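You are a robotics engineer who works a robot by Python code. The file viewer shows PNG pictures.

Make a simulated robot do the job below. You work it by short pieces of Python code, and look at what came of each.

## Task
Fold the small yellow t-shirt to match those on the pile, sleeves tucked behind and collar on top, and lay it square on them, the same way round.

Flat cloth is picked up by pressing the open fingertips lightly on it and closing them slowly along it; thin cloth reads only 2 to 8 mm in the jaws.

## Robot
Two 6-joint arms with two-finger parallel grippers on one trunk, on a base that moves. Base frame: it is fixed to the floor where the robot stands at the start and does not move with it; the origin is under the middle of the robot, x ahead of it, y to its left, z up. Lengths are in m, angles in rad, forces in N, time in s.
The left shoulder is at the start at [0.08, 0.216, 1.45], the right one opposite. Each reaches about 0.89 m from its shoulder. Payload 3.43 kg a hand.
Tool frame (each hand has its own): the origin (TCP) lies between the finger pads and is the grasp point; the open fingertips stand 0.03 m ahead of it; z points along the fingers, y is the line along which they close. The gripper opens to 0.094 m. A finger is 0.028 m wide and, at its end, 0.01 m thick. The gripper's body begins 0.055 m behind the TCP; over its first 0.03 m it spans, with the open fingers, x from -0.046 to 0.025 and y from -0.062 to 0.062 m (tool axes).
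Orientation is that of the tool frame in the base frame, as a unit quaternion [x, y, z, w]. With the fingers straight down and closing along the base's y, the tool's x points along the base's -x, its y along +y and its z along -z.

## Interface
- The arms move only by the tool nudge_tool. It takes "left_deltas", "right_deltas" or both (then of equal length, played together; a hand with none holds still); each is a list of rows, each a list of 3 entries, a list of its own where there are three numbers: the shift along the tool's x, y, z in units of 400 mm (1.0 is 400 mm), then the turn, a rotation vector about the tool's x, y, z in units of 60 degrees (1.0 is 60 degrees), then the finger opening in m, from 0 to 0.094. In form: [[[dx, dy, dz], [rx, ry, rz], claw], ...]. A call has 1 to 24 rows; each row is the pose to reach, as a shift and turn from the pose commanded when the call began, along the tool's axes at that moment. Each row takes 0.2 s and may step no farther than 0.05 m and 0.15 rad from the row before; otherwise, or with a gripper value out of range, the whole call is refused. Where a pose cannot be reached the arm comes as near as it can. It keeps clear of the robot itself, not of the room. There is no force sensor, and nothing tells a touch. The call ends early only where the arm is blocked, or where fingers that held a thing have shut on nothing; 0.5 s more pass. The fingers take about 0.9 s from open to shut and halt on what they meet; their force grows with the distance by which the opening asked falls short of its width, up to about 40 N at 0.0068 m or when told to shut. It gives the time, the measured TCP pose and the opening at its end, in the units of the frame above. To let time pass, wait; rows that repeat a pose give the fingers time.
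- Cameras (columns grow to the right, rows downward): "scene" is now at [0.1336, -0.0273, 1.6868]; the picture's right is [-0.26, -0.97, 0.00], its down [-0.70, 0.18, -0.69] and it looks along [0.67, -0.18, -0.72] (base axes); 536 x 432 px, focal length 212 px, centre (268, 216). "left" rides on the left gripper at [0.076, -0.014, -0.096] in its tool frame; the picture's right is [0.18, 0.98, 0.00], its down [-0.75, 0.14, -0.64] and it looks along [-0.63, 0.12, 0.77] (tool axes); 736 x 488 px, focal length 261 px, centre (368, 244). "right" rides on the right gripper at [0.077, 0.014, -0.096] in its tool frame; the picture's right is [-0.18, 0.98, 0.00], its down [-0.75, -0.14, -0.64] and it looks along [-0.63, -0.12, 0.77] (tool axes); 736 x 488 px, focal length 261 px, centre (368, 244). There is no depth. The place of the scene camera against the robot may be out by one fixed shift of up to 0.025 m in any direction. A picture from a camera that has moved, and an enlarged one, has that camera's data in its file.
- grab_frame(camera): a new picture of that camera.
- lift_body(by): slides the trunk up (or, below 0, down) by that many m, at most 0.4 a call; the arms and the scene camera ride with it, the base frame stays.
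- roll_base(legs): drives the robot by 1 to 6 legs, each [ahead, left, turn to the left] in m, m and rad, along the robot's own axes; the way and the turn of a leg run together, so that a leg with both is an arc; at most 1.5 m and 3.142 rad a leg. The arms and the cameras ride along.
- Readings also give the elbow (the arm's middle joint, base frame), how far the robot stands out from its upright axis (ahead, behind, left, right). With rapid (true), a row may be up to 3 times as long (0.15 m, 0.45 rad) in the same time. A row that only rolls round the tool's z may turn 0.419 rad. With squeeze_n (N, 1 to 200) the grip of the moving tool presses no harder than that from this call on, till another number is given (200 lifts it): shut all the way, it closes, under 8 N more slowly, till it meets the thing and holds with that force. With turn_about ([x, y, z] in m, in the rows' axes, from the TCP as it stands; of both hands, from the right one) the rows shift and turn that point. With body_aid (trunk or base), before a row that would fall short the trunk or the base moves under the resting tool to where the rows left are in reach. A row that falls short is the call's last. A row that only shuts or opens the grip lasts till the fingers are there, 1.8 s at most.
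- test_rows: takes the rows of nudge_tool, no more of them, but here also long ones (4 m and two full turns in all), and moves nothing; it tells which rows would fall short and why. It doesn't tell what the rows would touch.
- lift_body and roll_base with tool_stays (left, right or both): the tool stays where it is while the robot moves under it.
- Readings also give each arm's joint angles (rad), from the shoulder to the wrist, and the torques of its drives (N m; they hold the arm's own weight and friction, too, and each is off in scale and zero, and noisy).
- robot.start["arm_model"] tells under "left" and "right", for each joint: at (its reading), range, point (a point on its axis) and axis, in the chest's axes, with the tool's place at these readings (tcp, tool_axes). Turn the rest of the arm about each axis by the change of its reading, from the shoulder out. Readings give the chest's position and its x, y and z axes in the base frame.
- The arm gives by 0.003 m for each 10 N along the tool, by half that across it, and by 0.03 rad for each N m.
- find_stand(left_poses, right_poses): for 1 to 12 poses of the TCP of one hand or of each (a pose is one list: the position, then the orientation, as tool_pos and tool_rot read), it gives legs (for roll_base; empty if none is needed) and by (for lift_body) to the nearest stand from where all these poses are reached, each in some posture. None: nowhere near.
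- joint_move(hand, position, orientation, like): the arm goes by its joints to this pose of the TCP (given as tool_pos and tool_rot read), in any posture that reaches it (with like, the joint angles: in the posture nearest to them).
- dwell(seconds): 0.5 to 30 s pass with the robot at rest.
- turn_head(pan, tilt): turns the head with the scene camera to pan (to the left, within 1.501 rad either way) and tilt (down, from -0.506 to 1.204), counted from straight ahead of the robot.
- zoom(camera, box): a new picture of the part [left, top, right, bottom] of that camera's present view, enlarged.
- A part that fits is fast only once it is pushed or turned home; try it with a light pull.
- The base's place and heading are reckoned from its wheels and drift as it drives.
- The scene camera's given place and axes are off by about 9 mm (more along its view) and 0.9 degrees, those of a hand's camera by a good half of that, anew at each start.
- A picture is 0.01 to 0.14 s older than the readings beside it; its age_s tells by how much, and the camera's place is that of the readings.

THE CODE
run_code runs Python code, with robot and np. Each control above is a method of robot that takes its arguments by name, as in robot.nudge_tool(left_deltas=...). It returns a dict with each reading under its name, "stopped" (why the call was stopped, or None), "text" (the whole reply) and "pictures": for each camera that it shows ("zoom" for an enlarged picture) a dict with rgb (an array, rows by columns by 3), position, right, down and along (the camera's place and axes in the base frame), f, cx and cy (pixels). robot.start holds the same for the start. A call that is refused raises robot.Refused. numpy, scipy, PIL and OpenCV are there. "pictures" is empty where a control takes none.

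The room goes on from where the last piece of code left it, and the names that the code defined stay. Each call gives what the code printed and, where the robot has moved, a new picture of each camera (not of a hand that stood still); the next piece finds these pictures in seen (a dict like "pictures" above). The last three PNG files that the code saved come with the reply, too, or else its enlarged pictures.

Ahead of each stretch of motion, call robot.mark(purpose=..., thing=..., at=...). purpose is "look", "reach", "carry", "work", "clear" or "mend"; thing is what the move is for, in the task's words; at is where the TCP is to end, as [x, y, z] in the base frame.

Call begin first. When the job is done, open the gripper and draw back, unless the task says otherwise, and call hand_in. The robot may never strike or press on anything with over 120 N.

Request:
begin()

```text
The code runs in /workdir/runs/start0.
clock: 0.0
left_tool_pos: [0.501, 0.1027, 0.9998]
left_tool_rot: [-0.002, 1.0, 0.0, 0.001]
left_opening: 0.0941
left_joint angles: [-0.262, 0.264, 0.0, 1.724, 0.0, -1.986, 0.265]
left_joint torques: [0.72, 12.23, -1.99, 6.32, 0.15, 0.09, -0.17]
left_elbow: [0.206, 0.182, 1.11]
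right_tool_pos: [0.5026, -0.251, 0.9994]
right_tool_rot: [0.0, 1.0, 0.0, -0.001]
right_opening: 0.0941
right_joint angles: [0.084, 0.234, 0.0, 1.766, 0.0, -2.0, -0.082]
right_joint torques: [0.64, 13.46, -1.35, 5.93, -0.07, 0.01, -0.14]
right_elbow: [0.2, -0.226, 1.106]
trunk travel left (down, up): [-0.782, 0.058]
robot x, y, heading: [-0.0008, 0.0006, -0.011]
stands out: [0.55, 0.33, 0.3, 0.31]
chest position: [0.0003, -0.0, 1.4502]
chest axes: [[1.0, 0.0, -0.0002], [0.0, 1.0, 0.0], [0.0002, 0.0, 1.0]]
head pan, tilt: [-0.258, 0.803]
at 0 s; pictures: scene, right, left
```

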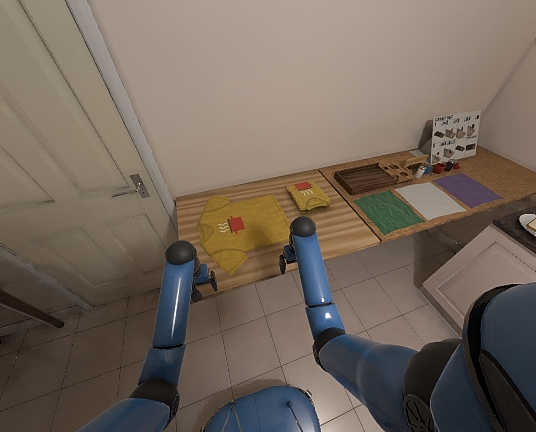

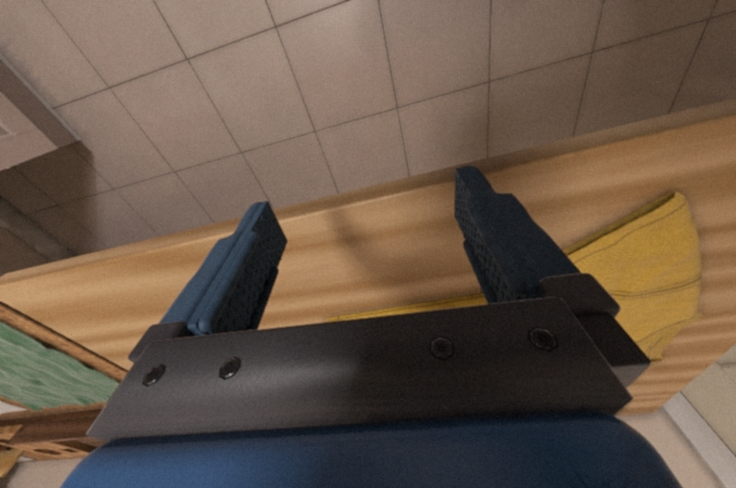

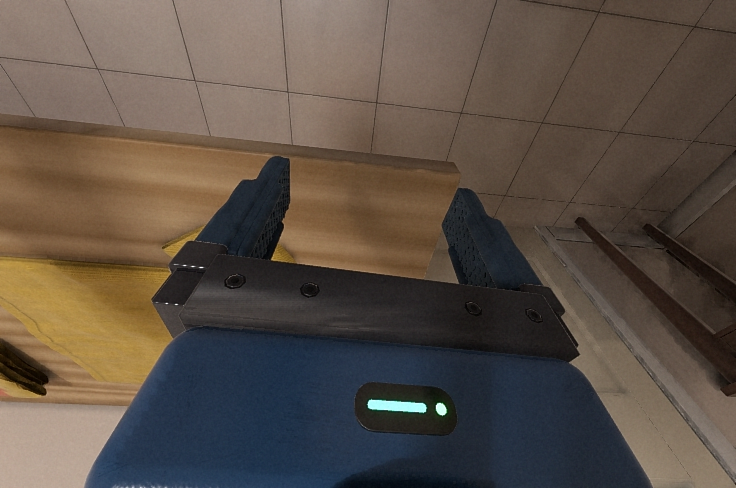

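```python
r=robot.zoom(camera="scene", box=[170,160,350,305])
print(r['text'])
from PIL import Image
def sv(p,n,s=1):
    im=Image.fromarray(np.asarray(p['rgb']).astype(np.uint8))
    if s!=1: im=im.resize((int(im.width*s),int(im.height*s)),Image.LANCZOS)
    im.save(n)
p1=r['pictures']['zoom']; sv(p1,'a.png',2)
print({k:v for k,v in p1.items() if k!='rgb'}, p1['rgb'].shape)
r=robot.zoom(camera="scene", box=[275,165,345,222])
p2=r['pictures']['zoom']; sv(p2,'b.png',2)
print({k:v for k,v in p2.items() if k!='rgb'})
print(robot.start.keys()); print(robot.start['arm_model'])
for c in robot.start['pictures']: print(c,{k:v for k,v in robot.start['pictures'][c].items() if k!='rgb'})
```

```text
2.98 times; it has an f, cx and cy of its own
{'position': array([ 0.1336, -0.0273,  1.6868]), 'right': array([-0.2556, -0.9668,  0.    ]), 'down': array([-0.6958,  0.1839, -0.6942]), 'along': array([ 0.6712, -0.1775, -0.7197]), 'f': 631.1, 'cx': 291.8, 'cy': 166.9, 'age_s': 0.048} (432, 536, 3)
{'position': array([ 0.1336, -0.0273,  1.6868]), 'right': array([-0.2556, -0.9668,  0.    ]), 'down': array([-0.6958,  0.1839, -0.6942]), 'along': array([ 0.6712, -0.1775, -0.7197]), 'f': 1606.4, 'cx': -50.3, 'cy': 386.5, 'age_s': 0.048}
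dict_keys(['stopped', 'text', 'clock', 'left_tool_pos', 'left_tool_rot', 'left_opening', 'left_joint angles', 'left_joint torques', 'left_elbow', 'right_tool_pos', 'right_tool_rot', 'right_opening', 'right_joint angles', 'right_joint torques', 'right_elbow', 'trunk travel left (down, up)', 'robot x, y, heading', 'stands out', 'chest position', 'chest axes', 'head pan, tilt', 'pictures', 'arm_model'])
{'left': {'at': [-0.2625, 0.26337, 0.0, 1.72508, -0.00052, -1.98688, 0.26529], 'range': [[-1.8675, 1.8675], [-1.15192, 2.16421], [0.0, 0.0], [0.03491, 2.56563], [-2.86234, 2.86234], [-2.00713, 2.00713], [-3.00197, 3.00197]], 'point': [[0.0796, 0.2157, 0.1021], [0.0797, 0.2157, 0.0002], [0.107, 0.2083, -0.1048], [0.2054, 0.1819, -0.3401], [0.3096, 0.1539, -0.3326], [0.5002, 0.1027, -0.245], [0.5003, 0.1027, -0.315]], 'axis': [[-0.0002, 0.0, 1.0], [-0.2595, -0.9658, 0.0], [0.0, 0.0, 0.0], [-0.2595, -0.9658, 0.0], [-0.8827, 0.2372, -0.4058], [-0.2592, -0.9658, -0.0006], [-0.0019, -0.0001, 1.0]], 'slides': [False, False, False, False, False, False, False], 'tcp': [0.5006, 0.1027, -0.45], 'tool_axes': [[-1.0, -0.0031, -0.0019], [-0.0031, 1.0, 0.0001], [0.0019, 0.0001, -1.0]]}, 'right': {'at': [0.08343, 0.2337, 0.0, 1.76575, -0.00035, -2.00067, -0.08273], 'range': [[-1.8675, 1.8675], [-1.15192, 2.16421], [0.0, 0.0], [0.03491, 2.56563], [-2.86234, 2.86234], [-2.00713, 2.00713], [-3.00197, 3.00197]], 'point': [[0.0796, -0.2156, 0.1021], [0.0797, -0.2156, 0.0002], [0.1048, -0.2177, -0.1055], [0.1992, -0.2256, -0.3438], [0.3067, -0.2346, -0.3352], [0.5024, -0.2509, -0.2454], [0.5023, -0.2509, -0.3154]], 'axis': [[0.0002, 0.0, -1.0], [-0.0833, -0.9965, 0.0], [0.0, 0.0, 0.0], [-0.0833, -0.9965, 0.0], [0.9063, -0.0757, 0.4158], [-0.0834, -0.9965, 0.0004], [-0.001, -0.0003, -1.0]], 'slides':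 [False, False, False, False, False, False, False], 'tcp': [0.5022, -0.251, -0.4504], 'tool_axes': [[-1.0, 0.0007, 0.001], [0.0007, 1.0, -0.0003], [-0.001, -0.0003, -1.0]]}}
scene {'position': array([ 0.1336, -0.0273,  1.6868]), 'right': array([-0.2556, -0.9668,  0.    ]), 'down': array([-0.6958,  0.1839, -0.6942]), 'along': array([ 0.6712, -0.1775, -0.7197]), 'f': 212.0, 'cx': 268.0, 'cy': 216.0, 'age_s': 0.048}
right {'position': array([ 0.4263, -0.2363,  1.0954]), 'right': array([ 1.858e-01,  9.826e-01, -3.000e-04]), 'down': array([ 0.7544, -0.1424,  0.6408]), 'along': array([ 0.6296, -0.1193, -0.7677]), 'f': 261.1, 'cx': 368.0, 'cy': 244.0, 'age_s': 0.033}
left {'position': array([0.4233, 0.089 , 1.0962]), 'right': array([-1.859e-01,  9.825e-01,  1.000e-04]), 'down': array([0.7524, 0.1424, 0.6431]), 'along': array([ 0.6319,  0.1197, -0.7658]), 'f': 261.1, 'cx': 368.0, 'cy': 244.0, 'age_s': 0.042}
at 0 s; pictures: a.png, b.png
```

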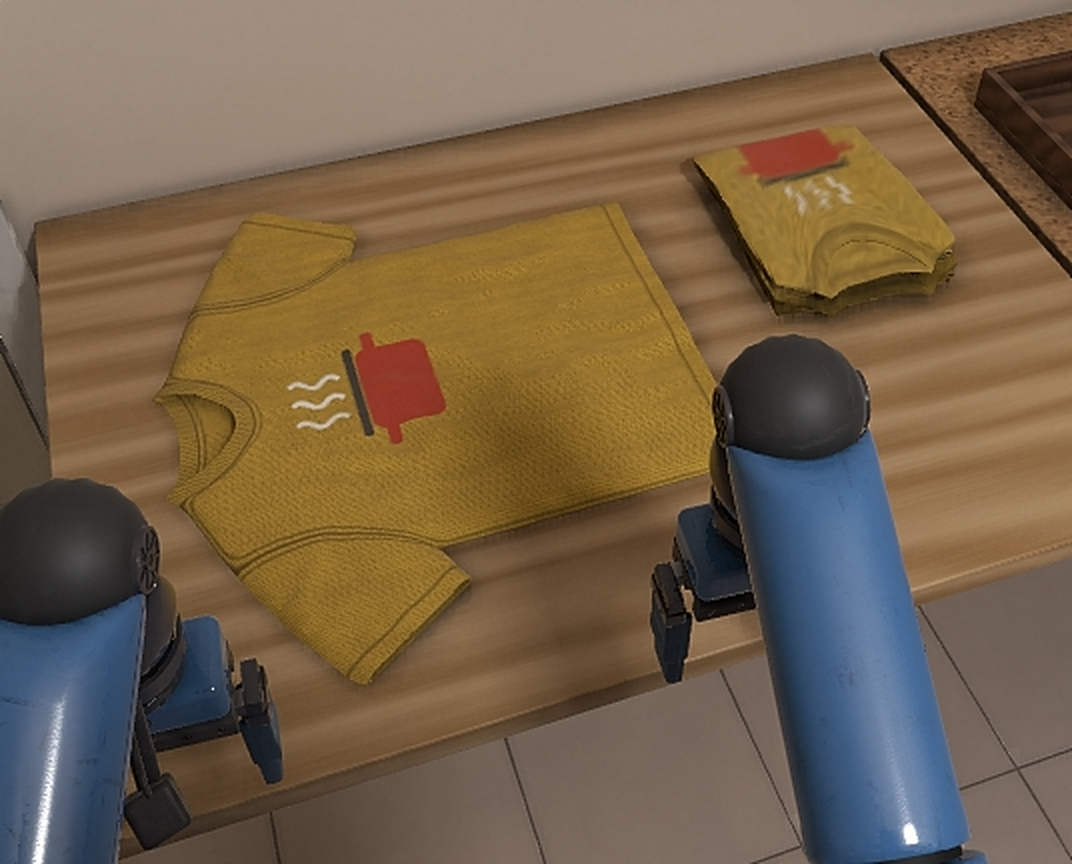

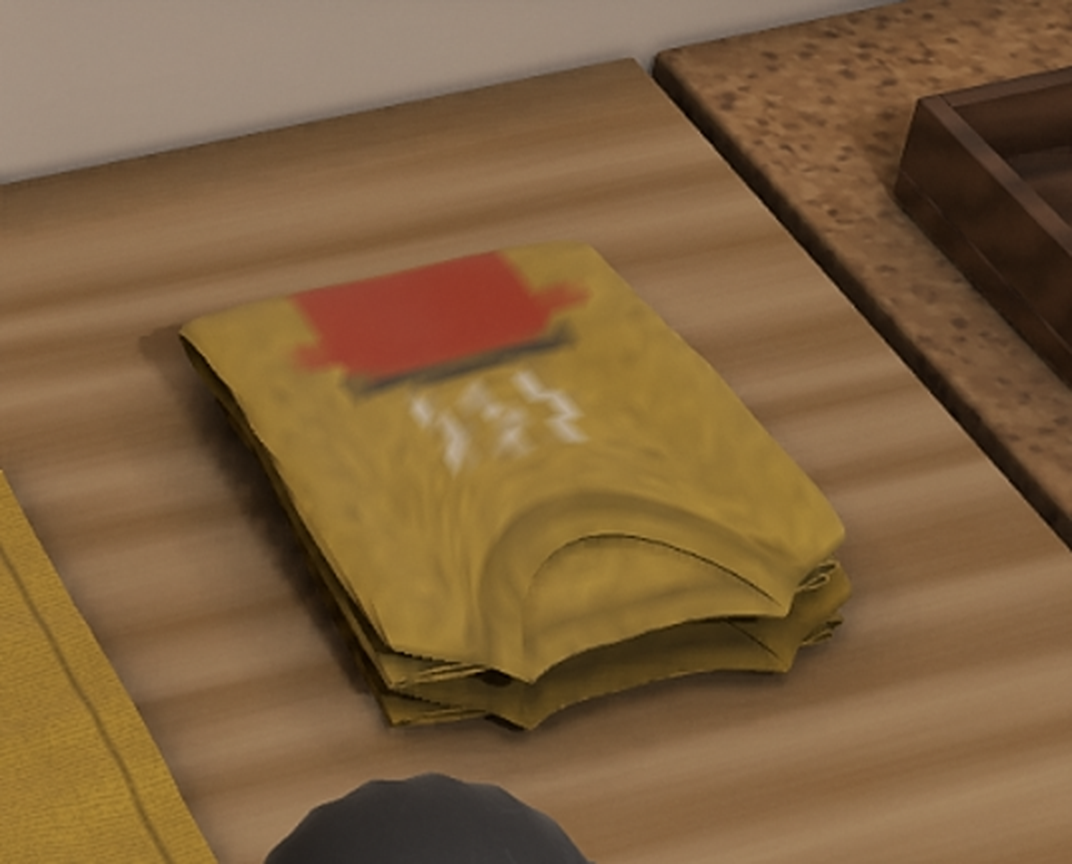

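```python
import cv2
def ray(p,u,v):
    d=p['along']+p['right']*(u-p['cx'])/p['f']+p['down']*(v-p['cy'])/p['f']
    return np.array(p['position']), d/np.linalg.norm(d)
def onz(p,u,v,z):
    o,d=ray(p,u,v); return o+d*(z-o[2])/d[2]
def proj(p,X):
    X=np.asarray(X)-p['position']; z=X@p['along']
    return np.stack([p['cx']+p['f']*(X@p['right'])/z, p['cy']+p['f']*(X@p['down'])/z],-1)
def tri(*obs):
    A=np.zeros((3,3));b=np.zeros(3);R=[]
    for p,u,v in obs:
        o,d=ray(p,u,v);M=np.eye(3)-np.outer(d,d);A+=M;b+=M@o;R.append((o,M))
    X=np.linalg.solve(A,b); return X,[float(np.linalg.norm(M@(X-o))) for o,M in R]
S0=robot.start['pictures']
zr=robot.zoom(camera="right", box=[540,150,736,380])['pictures']['zoom']; sv(zr,'a.png',1.5)
zl=robot.zoom(camera="left", box=[0,200,300,420])['pictures']['zoom']; sv(zl,'b.png',1.5)
zs=robot.zoom(camera="scene", box=[190,210,270,280])['pictures']['zoom']; sv(zs,'c.png',2)
for z in (zr,zl,zs): print(z['rgb'].shape,z['f'],z['cx'],z['cy'])
```

```text
(488, 736, 3) 554.0 -44.8 199.4
(488, 736, 3) 579.2 816.3 97.6
(432, 536, 3) 1308.0 502.5 37.0
at 0 s; pictures: a.png, b.png, c.png
```

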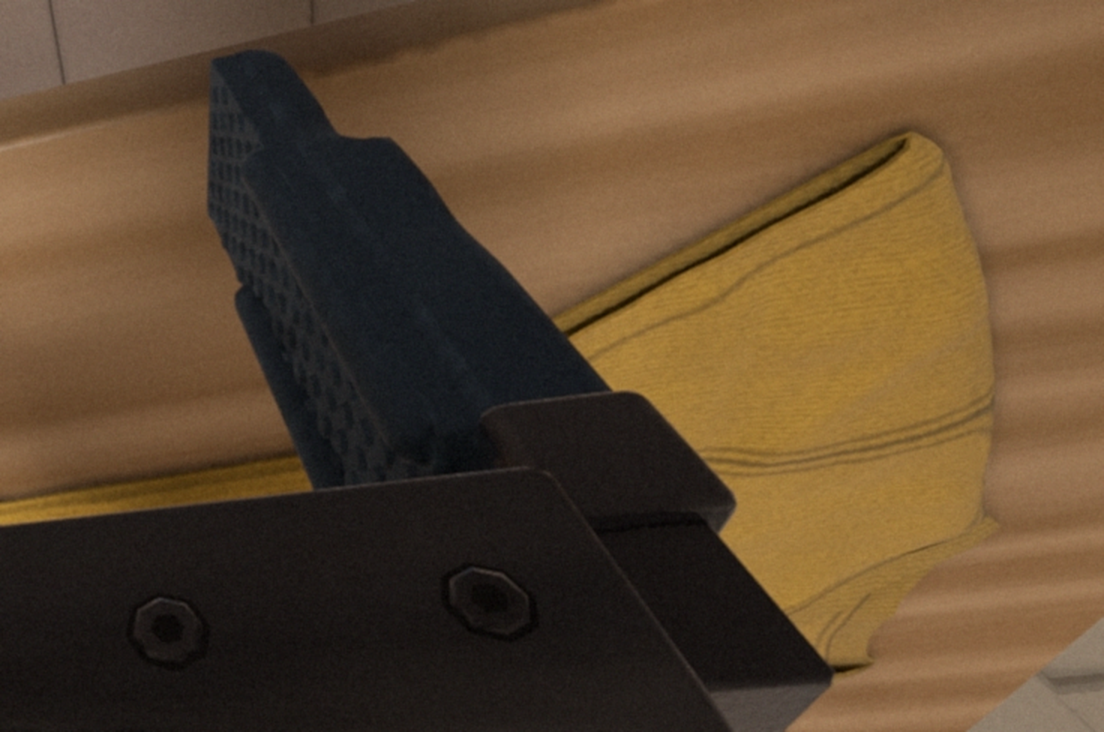

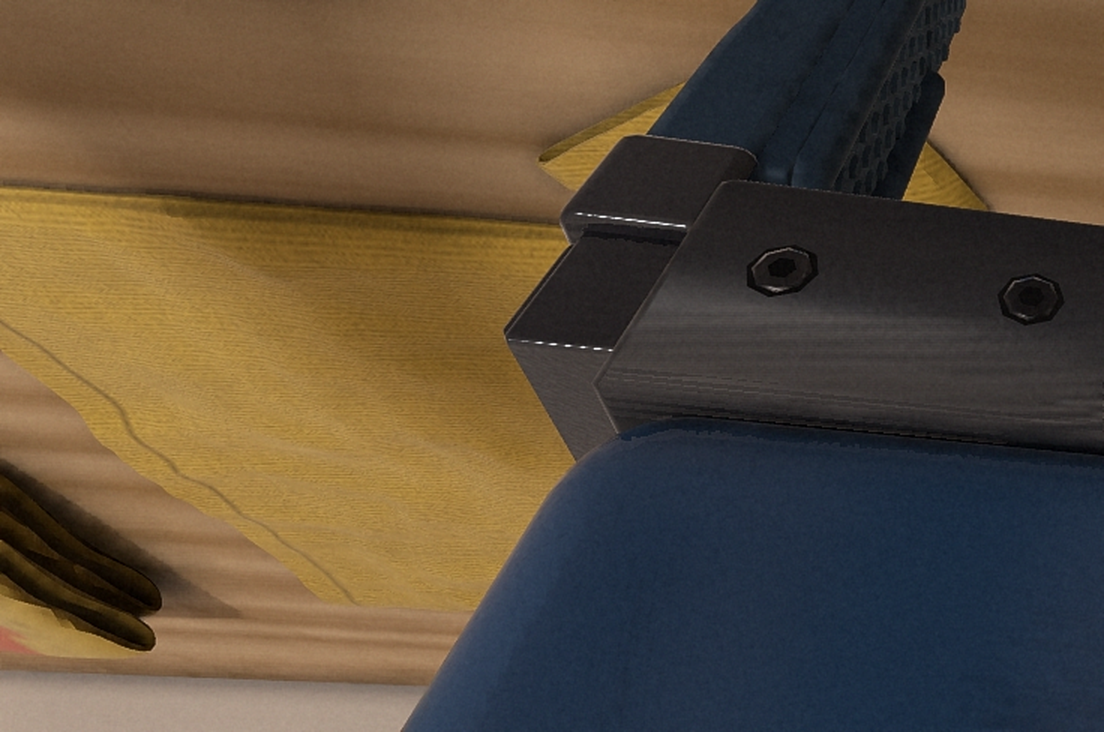

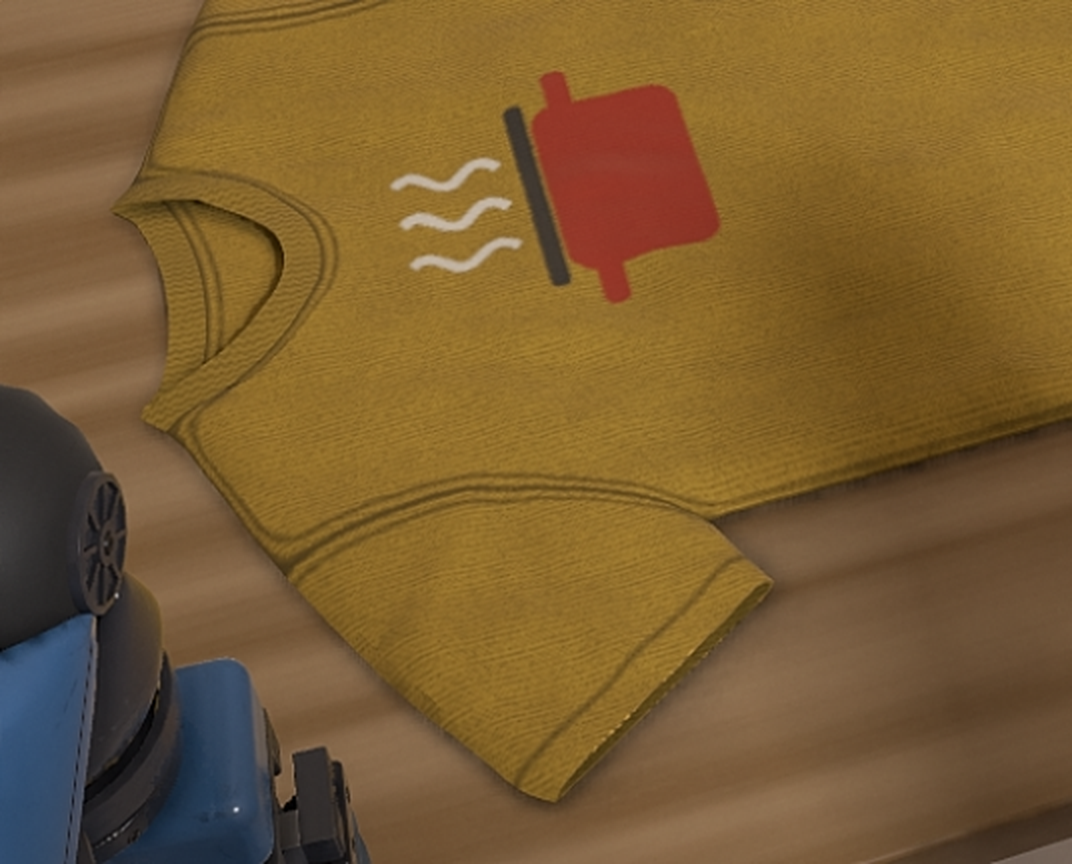

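```python
print('sleeve tip',tri((zr,912/1.5,132/1.5),(zs,556/2,801/2)))
print('collar near',tri((zr,1000/1.5,526/1.5),(zs,143/2,416/2)))
print('collar far',tri((zr,873/1.5,663/1.5),(zs,112/2,210/2)))
print('shoulder seam',tri((zr,994/1.5,402/1.5),(zs,287/2,575/2)))
print('sleeve low',tri((zl,539/1.5,160/1.5),(zs,773/2,584/2)))
print('hem far',tri((zl,322/1.5,602/1.5),(p1,620/2,204/2)))
def ortho(p,z,x0=0.4,x1=1.15,y0=-0.75,y1=0.3,s=1400,grid=True):
    H=int((x1-x0)*s);W=int((y1-y0)*s)
    xs=x1-(np.arange(H)+.5)/s; ys=y1-(np.arange(W)+.5)/s
    X,Y=np.meshgrid(xs,ys,indexing='ij')
    P=np.stack([X,Y,np.full_like(X,z)],-1)
    uv=proj(p,P).astype(np.float32)
    im=cv2.remap(np.ascontiguousarray(np.asarray(p['rgb']).astype(np.uint8)),uv[...,0]-.5,uv[...,1]-.5,cv2.INTER_CUBIC)
    if grid:
        ov=im.copy()
        for x in np.arange(np.ceil(x0/.05)*.05,x1,.05):
            r=int((x1-x)*s); cv2.line(ov,(0,r),(W,r),(0,255,255),1); cv2.putText(im,'%.2f'%x,(2,r-2),0,.45,(255,255,255),1);cv2.putText(ov,'%.2f'%x,(2,r-2),0,.45,(255,255,255),1)
        for y in np.arange(np.ceil(y0/.05)*.05,y1,.05):
            c=int((y1-y)*s); cv2.line(ov,(c,0),(c,H),(0,255,255),1); cv2.putText(im,'%.2f'%y,(c+2,12),0,.45,(255,255,255),1);cv2.putText(ov,'%.2f'%y,(c+2,12),0,.45,(255,255,255),1)
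        im=cv2.addWeighted(im,.7,ov,.3,0)
    return im
```

```text
sleeve tip (array([0.58680366, 0.00737005, 0.89112201]), [0.0014486734734265806, 0.0014486734734264724])
collar near (array([0.78373465, 0.13312395, 0.89637407]), [0.001812332329828372, 0.0018123323298285061])
collar far (array([0.8934198 , 0.13995441, 0.89722771]), [0.00461062270133847, 0.004610622701338427])
shoulder seam (array([0.70047651, 0.08610726, 0.89603551]), [0.0025460682642071348, 0.002546068264206938])
sleeve low (array([ 0.6392816 , -0.081529  ,  0.89920358]), [0.007722843309785104, 0.007722843309785222])
hem far (array([ 1.02409433, -0.30732161,  0.891776  ]), [0.010064190492080159, 0.01006419049208001])
at 0 s; pictures: none, as the robot has not moved
```

```python
zz=robot.zoom(camera="scene", box=[165,160,385,310])['pictures']['zoom']
Image.fromarray(ortho(zz,0.893,x0=0.45,x1=1.2,y0=-0.8,y1=0.3,s=1300)).save('a.png')
zl2=robot.zoom(camera="left", box=[0,320,90,410])['pictures']['zoom']; sv(zl2,'b.png',1.5)
print(zl2['f'],zl2['cx'],zl2['cy'])
```

```text
1415.9 1995.4 -412.1
at 0 s; pictures: a.png, b.png
```

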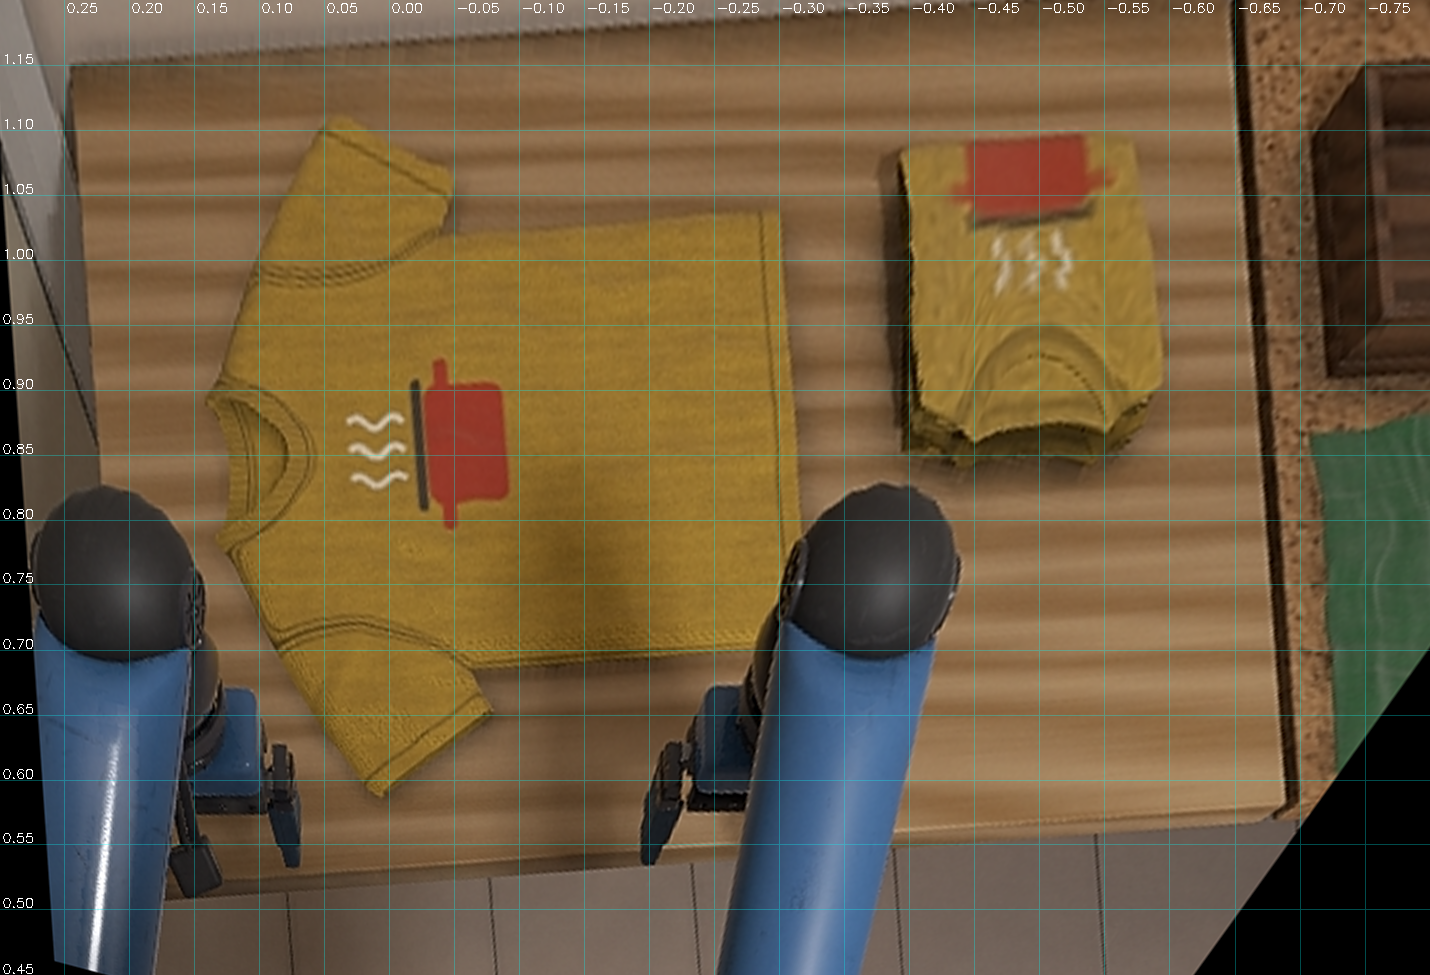

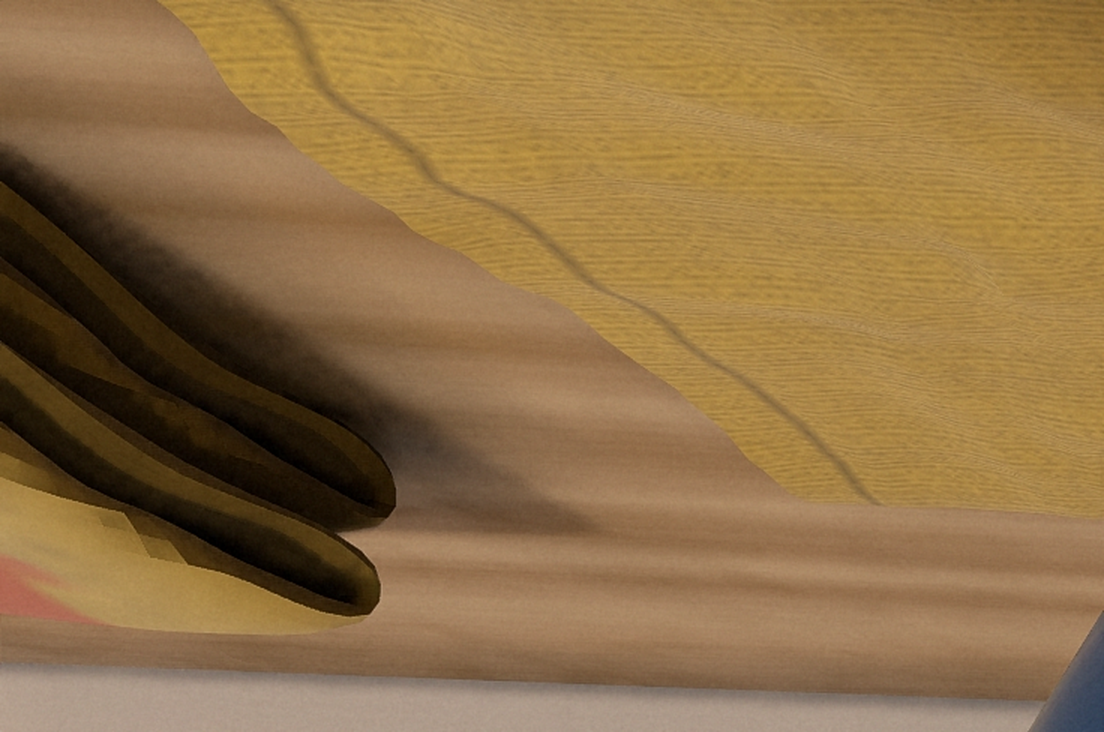

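```python
sc=S0['scene']
print('cabinet floor corner',onz(sc,415,285,0.0),onz(sc,440,312,0.0),'top',onz(sc,493,222,0.9),onz(sc,493,222,0.75))
print('base front',onz(sc,275,387,0.2),onz(sc,275,387,0.3))
print('cab tri',tri((sc,415,285),(S0['right'],80,142)))
a=robot.zoom(camera="scene", box=[170,300,340,432])['pictures']['zoom']; sv(a,'a.png',1.5)
b=robot.zoom(camera="scene", box=[350,190,536,340])['pictures']['zoom']; sv(b,'b.png',1.5)
zh=robot.zoom(camera="scene", box=[180,240,310,320])['pictures']['zoom']; sv(zh,'c.png',2)
from scipy.spatial.transform import Rotation as Ro, Slerp
from scipy.optimize import least_squares
AM=robot.start['arm_model']
def fk(h,q):
    m=AM[h];R=np.eye(3);t=np.zeros(3);pts=[];axs=[]
    for i in range(7):
        p=np.array(m['point'][i]);a=np.array(m['axis'][i])
        pts.append(R@p+t);axs.append(R@a)
        if i==2: continue
        Ri=Ro.from_rotvec(a/np.linalg.norm(a)*(q[i]-m['at'][i])).as_matrix()
        t=t+R@(p-Ri@p);R=R@Ri
    return R@np.array(m['tcp'])+t, R@np.array(m['tool_axes']).T, np.array(pts),np.array(axs)
def ik(h,pos,Rt,base=(0,0,0),cz=1.45,q0=None):
    Rb=Ro.from_euler('z',base[2]).as_matrix();tb=np.array([base[0],base[1],cz])
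    p=Rb.T@(np.array(pos)-tb);Rl=Rb.T@Rt
    idx=[0,1,3,4,5,6];rg=np.array(AM[h]['range'])[idx]
    def f(x):
        q=np.zeros(7);q[idx]=x;a,b,_,_=fk(h,q)
        return np.r_[a-p,0.2*Ro.from_matrix(b@Rl.T).as_rotvec()]
    best=None
    for d in ([0] if q0 is not None else [0,-2,2]):
        x0=np.array(q0 if q0 is not None else AM[h]['at'])[idx].copy();x0[5]+=d
        s=least_squares(f,np.clip(x0,rg[:,0]+1e-3,rg[:,1]-1e-3),bounds=(rg[:,0],rg[:,1]))
        if best is None or s.cost<best.cost-1e-9: best=s
    q=np.zeros(7);q[idx]=best.x
    return q,np.linalg.norm(best.fun),fk(h,q)[2]@Rb.T+tb
R0=np.diag([-1.,1,-1])
def ori(yaw,fwd=0,head=0):
    # yaw: degrees about z from the default; fwd: fingertips lean toward the direction 'head' (deg)
    ax=np.array([np.sin(np.radians(head)),-np.cos(np.radians(head)),0])
    return Ro.from_rotvec(ax*np.radians(fwd)).as_matrix()@Ro.from_euler('z',yaw,degrees=True).as_matrix()@R0
print(ori(0,30)[:,2],ori(-90)[:,0])
for bx,cz in((0.33,1.45),(0.36,1.45),(0.33,1.40)):
  print('base',bx,cz)
  for nm,h,p,yaw,f in[('farL','left',(0.935,0.09,0.923),-86,0),('farR','right',(0.96,-0.285,0.923),94,0),('topR','right',(0.78,-0.295,1.11),94,25),('topL','left',(0.755,0.08,1.11),-86,25),('midR','right',(0.89,-0.29,1.0),94,0),('endR','right',(1.0,-0.283,0.93),94,0),('endRb','right',(1.0,-0.283,0.93),94,-15),('nearL','left',(0.79,0.08,0.923),-86,0),('nearLt','left',(0.79,0.08,0.93),-86,45)]:
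    q,e,P=ik(h,p,ori(yaw,f,4),(bx,-0.125,0.065),cz);print(nm,q.round(2),round(e,4),P[3].round(2))
```

```text
cabinet floor corner [ 0.61076445 -1.43294142  0.        ] [ 3.76243568e-01 -1.46053015e+00  2.22044605e-16] top [ 0.53823816 -1.30259471  0.9       ] [ 0.61538067 -1.5457241   0.75      ]
base front [ 0.25156096 -0.09827749  0.2       ] [ 0.24362708 -0.09350365  0.3       ]
cab tri (array([ 0.54960593, -1.26910425,  0.18745868]), [0.009056912801633857, 0.009056912801633815])
[ 0.5        0.        -0.8660254] [-2.22044605e-16  1.00000000e+00  0.00000000e+00]
base 0.33 1.45
farL [-0.07  0.55  0.    1.03  0.   -1.58 -1.49] 0.0 [0.62 0.09 1.16]
farR [-0.03  0.55  0.    1.04  0.   -1.59 -1.55] 0.0 [ 0.64 -0.31  1.16]
topR [-0.06 -0.02  0.    2.42 -0.02 -1.96 -1.53] 0.0 [ 0.45 -0.33  1.09]
topL [-0.14 -0.02  0.    2.41 -0.07 -1.96 -1.46] 0.0 [0.43 0.09 1.09]
midR [-0.03  0.35  0.    1.6   0.   -1.95 -1.54] 0.0 [ 0.58 -0.32  1.12]
endR [-0.02  0.72  0.    0.76  0.   -1.48 -1.55] 0.0 [ 0.69 -0.31  1.2 ]
endRb [-0.02  0.99  0.    0.22  0.   -1.41 -1.55] 0.0178 [ 0.75 -0.31  1.28]
nearL [-0.1   0.11  0.    1.68  0.   -1.79 -1.46] 0.0 [0.47 0.09 1.09]
nearLt [-0.17 -0.29  0.    1.92 -0.16 -0.86 -1.34] 0.0 [0.33 0.1  1.09]
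base 0.36 1.45
farL [-0.08  0.45  0.    1.2   0.   -1.65 -1.49] 0.0 [0.62 0.09 1.14]
farR [-0.03  0.44  0.    1.21  0.   -1.65 -1.54] 0.0 [ 0.64 -0.32  1.14]
topR [-0.07 -0.1   0.    2.5  -0.03 -1.97 -1.52] 0.0 [ 0.45 -0.33  1.09]
topL [-0.15 -0.09  0.    2.5  -0.07 -1.97 -1.46] 0.0 [0.43 0.1  1.09]
midR [-0.04  0.27  0.    1.71  0.   -1.99 -1.54] 0.0 [ 0.59 -0.32  1.11]
endR [-0.03  0.58  0.    1.    0.   -1.58 -1.55] 0.0 [ 0.68 -0.31  1.17]
endRb [-0.03  0.92  0.    0.34  0.01 -1.52 -1.55] 0.0 [ 0.76 -0.31  1.26]
nearL [-0.11  0.03  0.    1.78  0.   -1.81 -1.46] 0.0 [0.47 0.09 1.09]
nearLt [-0.18 -0.37  0.    1.98 -0.18 -0.84 -1.32] 0.0 [0.33 0.11 1.1 ]
base 0.33 1.4
farL [-0.07  0.55  0.    1.2   0.   -1.74 -1.49] 0.0 [0.62 0.09 1.11]
farR [-0.03  0.55  0.    1.2   0.   -1.74 -1.55] 0.0 [ 0.64 -0.31  1.11]
topR [-0.06  0.02  0.    2.51 -0.03 -2.01 -1.53] 0.0201 [ 0.47 -0.33  1.04]
topL [-0.14  0.03  0.    2.5  -0.07 -2.01 -1.47] 0.0204 [0.44 0.09 1.04]
midR [-0.03  0.36  0.    1.71  0.   -2.01 -1.54] 0.0169 [ 0.59 -0.32  1.07]
endR [-0.02  0.69  0.    0.97  0.   -1.66 -1.55] 0.0 [ 0.68 -0.31  1.14]
endRb [-0.02  1.06  0.    0.22  0.   -1.53 -1.55] 0.0027 [ 0.76 -0.31  1.26]
nearL [-0.1   0.14  0.    1.81  0.   -1.95 -1.46] 0.0 [0.48 0.09 1.05]
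nearLt [-0.17 -0.29  0.    2.08 -0.14 -1.02 -1.37] 0.0 [0.33 0.1  1.04]
at 0 s; pictures: a.png, b.png, c.png
```

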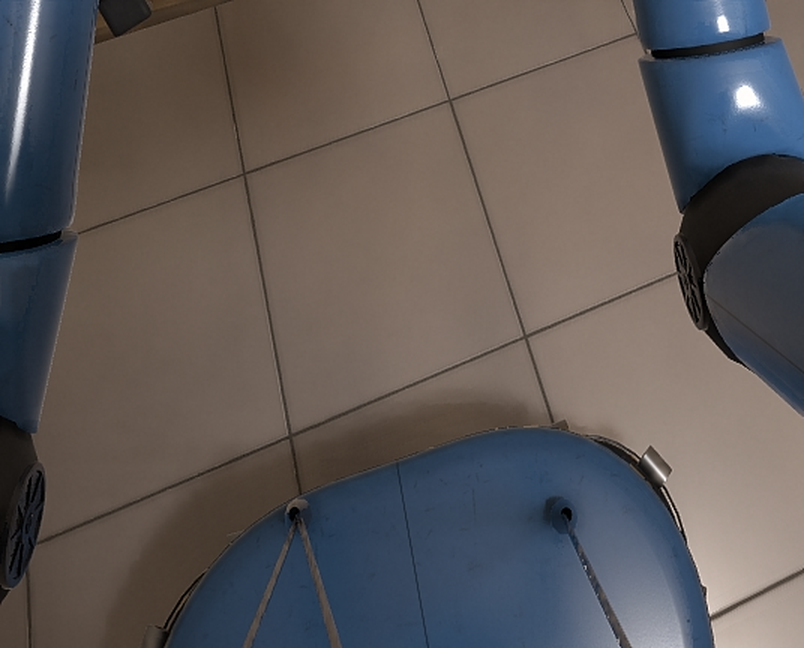

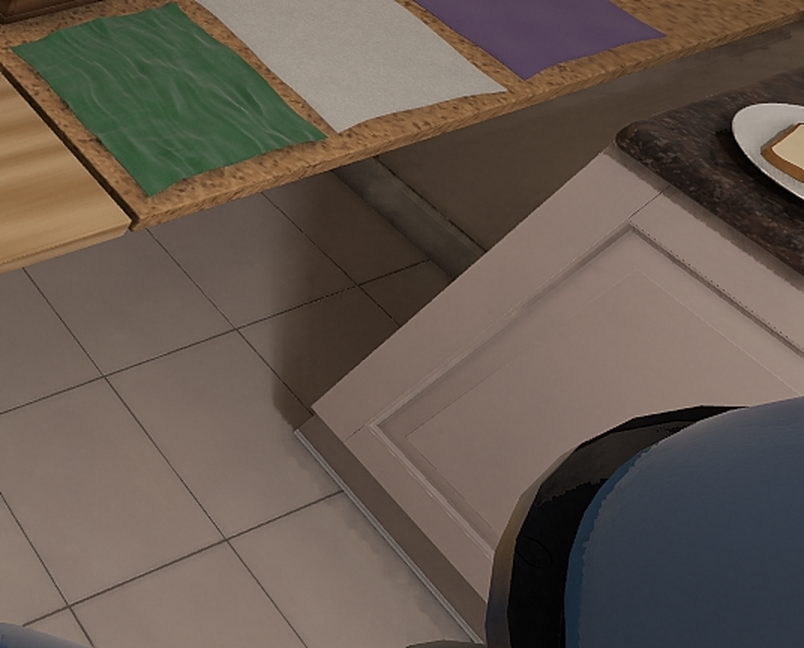

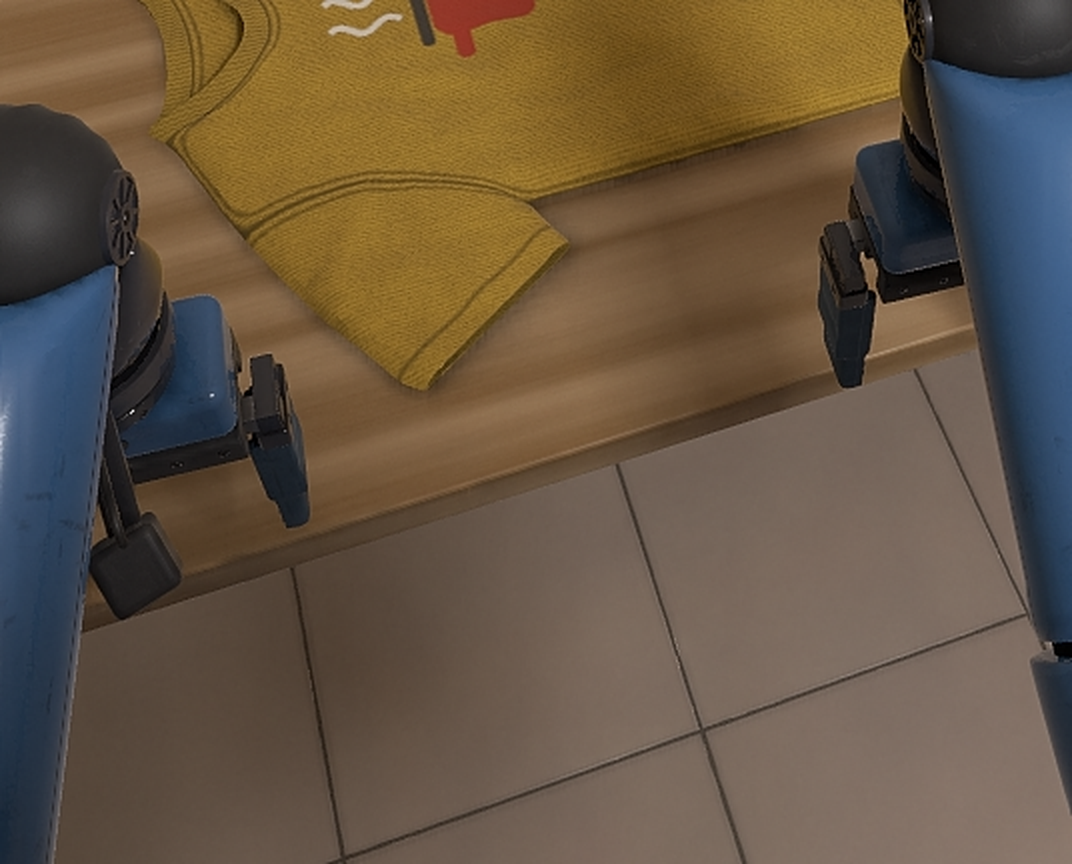

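```python
print('pile far-left top',tri((zl2,375/1.5,612/1.5),(p2,181/2,330/2)))
for P in ([0.501,0.1027-0.052,0.970],[0.5026,-0.251+0.052,0.9694]):
    for dx in (-0.008,0,0.008): print(proj(zh,np.array(P)+[dx,0,0])*2)
print(onz(zh,298/2,520/2,0.97),onz(zh,851/2,381/2,0.97))
for h in('left','right'):
    p=S0[h];T=np.array(robot.start[h+'_tool_pos']);R=Ro.from_quat(robot.start[h+'_tool_rot']).as_matrix()
    for sy in(-1,1):
        print(h,[proj(p,T+R@np.array([sx,sy*yy,0.03])).round(1).tolist() for sx in(0.014,0.008,-0.008) for yy in(0.047,0.057)])
a=robot.zoom(camera="left", box=[200,140,540,300])['pictures']['zoom']; sv(a,'a.png',1.5);print(a['f'],a['cx'],a['cy'])
b=robot.zoom(camera="right", box=[200,140,540,300])['pictures']['zoom']; sv(b,'b.png',1.5);print(b['f'],b['cx'],b['cy'])
fl,fr=a,b
```

```text
pile far-left top (array([ 1.04835433, -0.38788706,  0.91205834]), [0.008429357947433798, 0.008429357947433732])
[332.2547935 520.0061317]
[330.3021793  502.59365525]
[328.37737596 485.42918272]
[888.90365696 380.98910471]
[883.30140675 365.5206297 ]
[877.77437694 350.25984714]
[0.49678649 0.06474223 0.97      ] [ 0.49870861 -0.18239419  0.97      ]
left [[280.5, 169.6], [260.2, 166.2], [280.8, 180.3], [261.1, 177.1], [281.6, 206.1], [263.3, 203.3]]
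left [[454.4, 199.0], [471.4, 201.9], [450.3, 208.2], [466.9, 210.9], [440.2, 230.4], [455.8, 232.8]]
right [[278.6, 198.5], [261.6, 201.4], [282.9, 207.7], [266.3, 210.5], [293.3, 230.0], [277.7, 232.5]]
right [[453.7, 168.1], [474.1, 164.6], [453.5, 178.9], [473.3, 175.6], [452.9, 205.0], [471.3, 202.1]]
565.3 363.7 296.0
565.3 363.7 296.0
at 0 s; pictures: a.png, b.png
```

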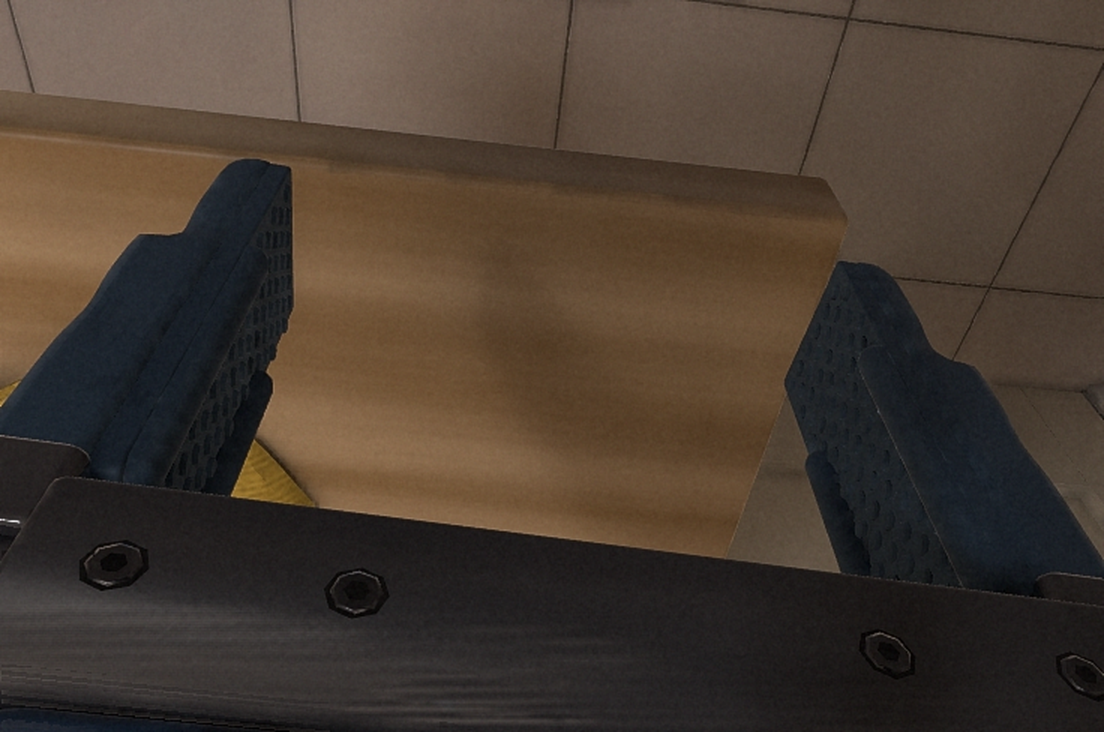

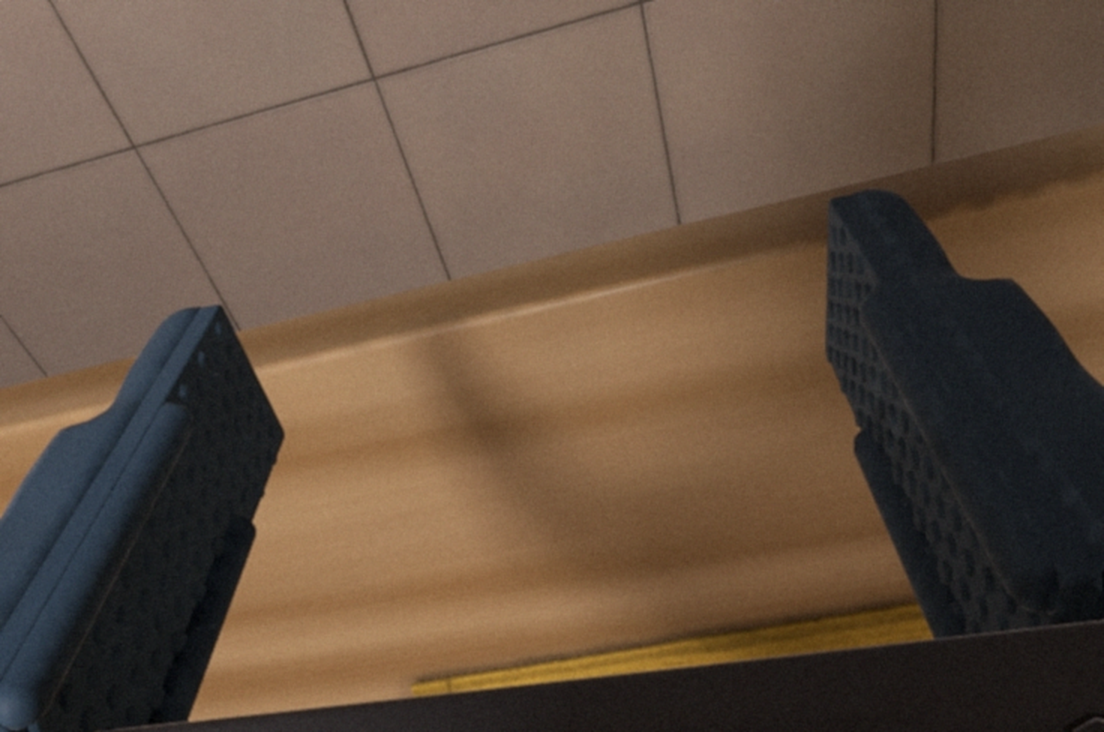

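```python
robot.mark(purpose="reach", thing="small yellow t-shirt", at=[0.82,0.01,1.0])
st=robot.roll_base(legs=[[0.326,-0.136,0.065]])
print(st['text'])
```

```text
clock: 3.7
left_tool_pos: [0.8159, 0.0148, 1.0001]
left_tool_rot: [-0.038, 0.999, 0.0, 0.001]
left_opening: 0.0941
left_joint angles: [-0.264, 0.264, 0.0, 1.724, 0.0, -1.986, 0.265]
left_joint torques: [0.69, 12.07, -2.19, 6.68, 0.15, 0.1, -0.19]
left_elbow: [0.517, 0.072, 1.11]
right_tool_pos: [0.8432, -0.3377, 1.0]
right_tool_rot: [-0.036, 0.999, 0.0, 0.0]
right_opening: 0.0941
right_joint angles: [0.084, 0.234, 0.0, 1.765, 0.0, -2.0, -0.082]
right_joint torques: [0.52, 12.87, -1.96, 6.23, -0.05, 0.13, -0.17]
right_elbow: [0.54, -0.335, 1.106]
trunk travel left (down, up): [-0.782, 0.058]
robot x, y, heading: [0.3243, -0.1249, 0.073]
stands out: [0.55, 0.39, 0.36, 0.35]
chest position: [0.3235, -0.1236, 1.4503]
chest axes: [[0.9974, 0.0724, 0.0008], [-0.0724, 0.9974, -0.0006], [-0.0008, 0.0006, 1.0]]
head pan, tilt: [-0.258, 0.803]
at 4 s; pictures: scene, right, left
```

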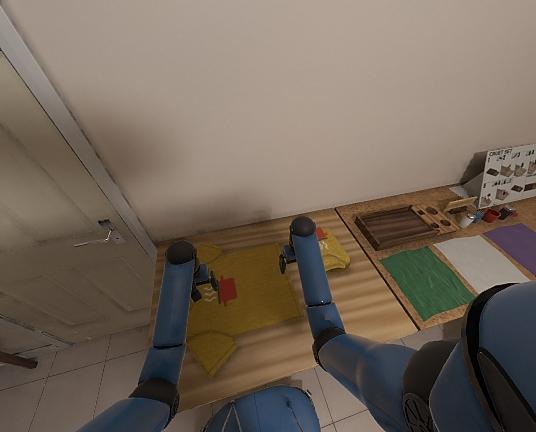

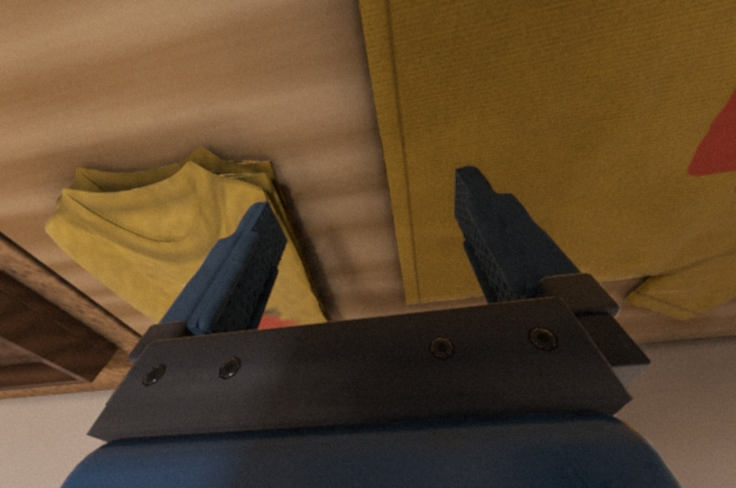

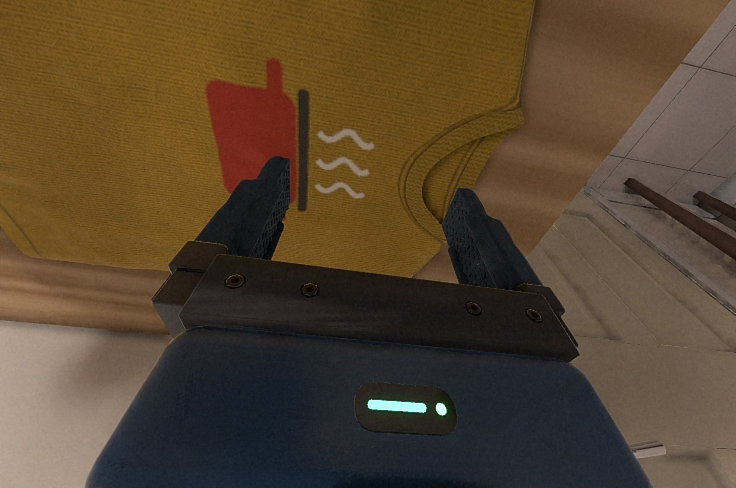

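```python
S1={k:dict(v) for k,v in seen.items()}; st1=st
s1a=robot.zoom(camera="scene", box=[170,235,330,385])['pictures']['zoom']; sv(s1a,'a.png',2.5)
r1a=robot.zoom(camera="right", box=[30,120,430,385])['pictures']['zoom']; sv(r1a,'b.png',1.5)
l1a=robot.zoom(camera="left", box=[190,30,550,270])['pictures']['zoom']; sv(l1a,'c.png',1.5)
```

```text
at 4 s; pictures: a.png, b.png, c.png
```

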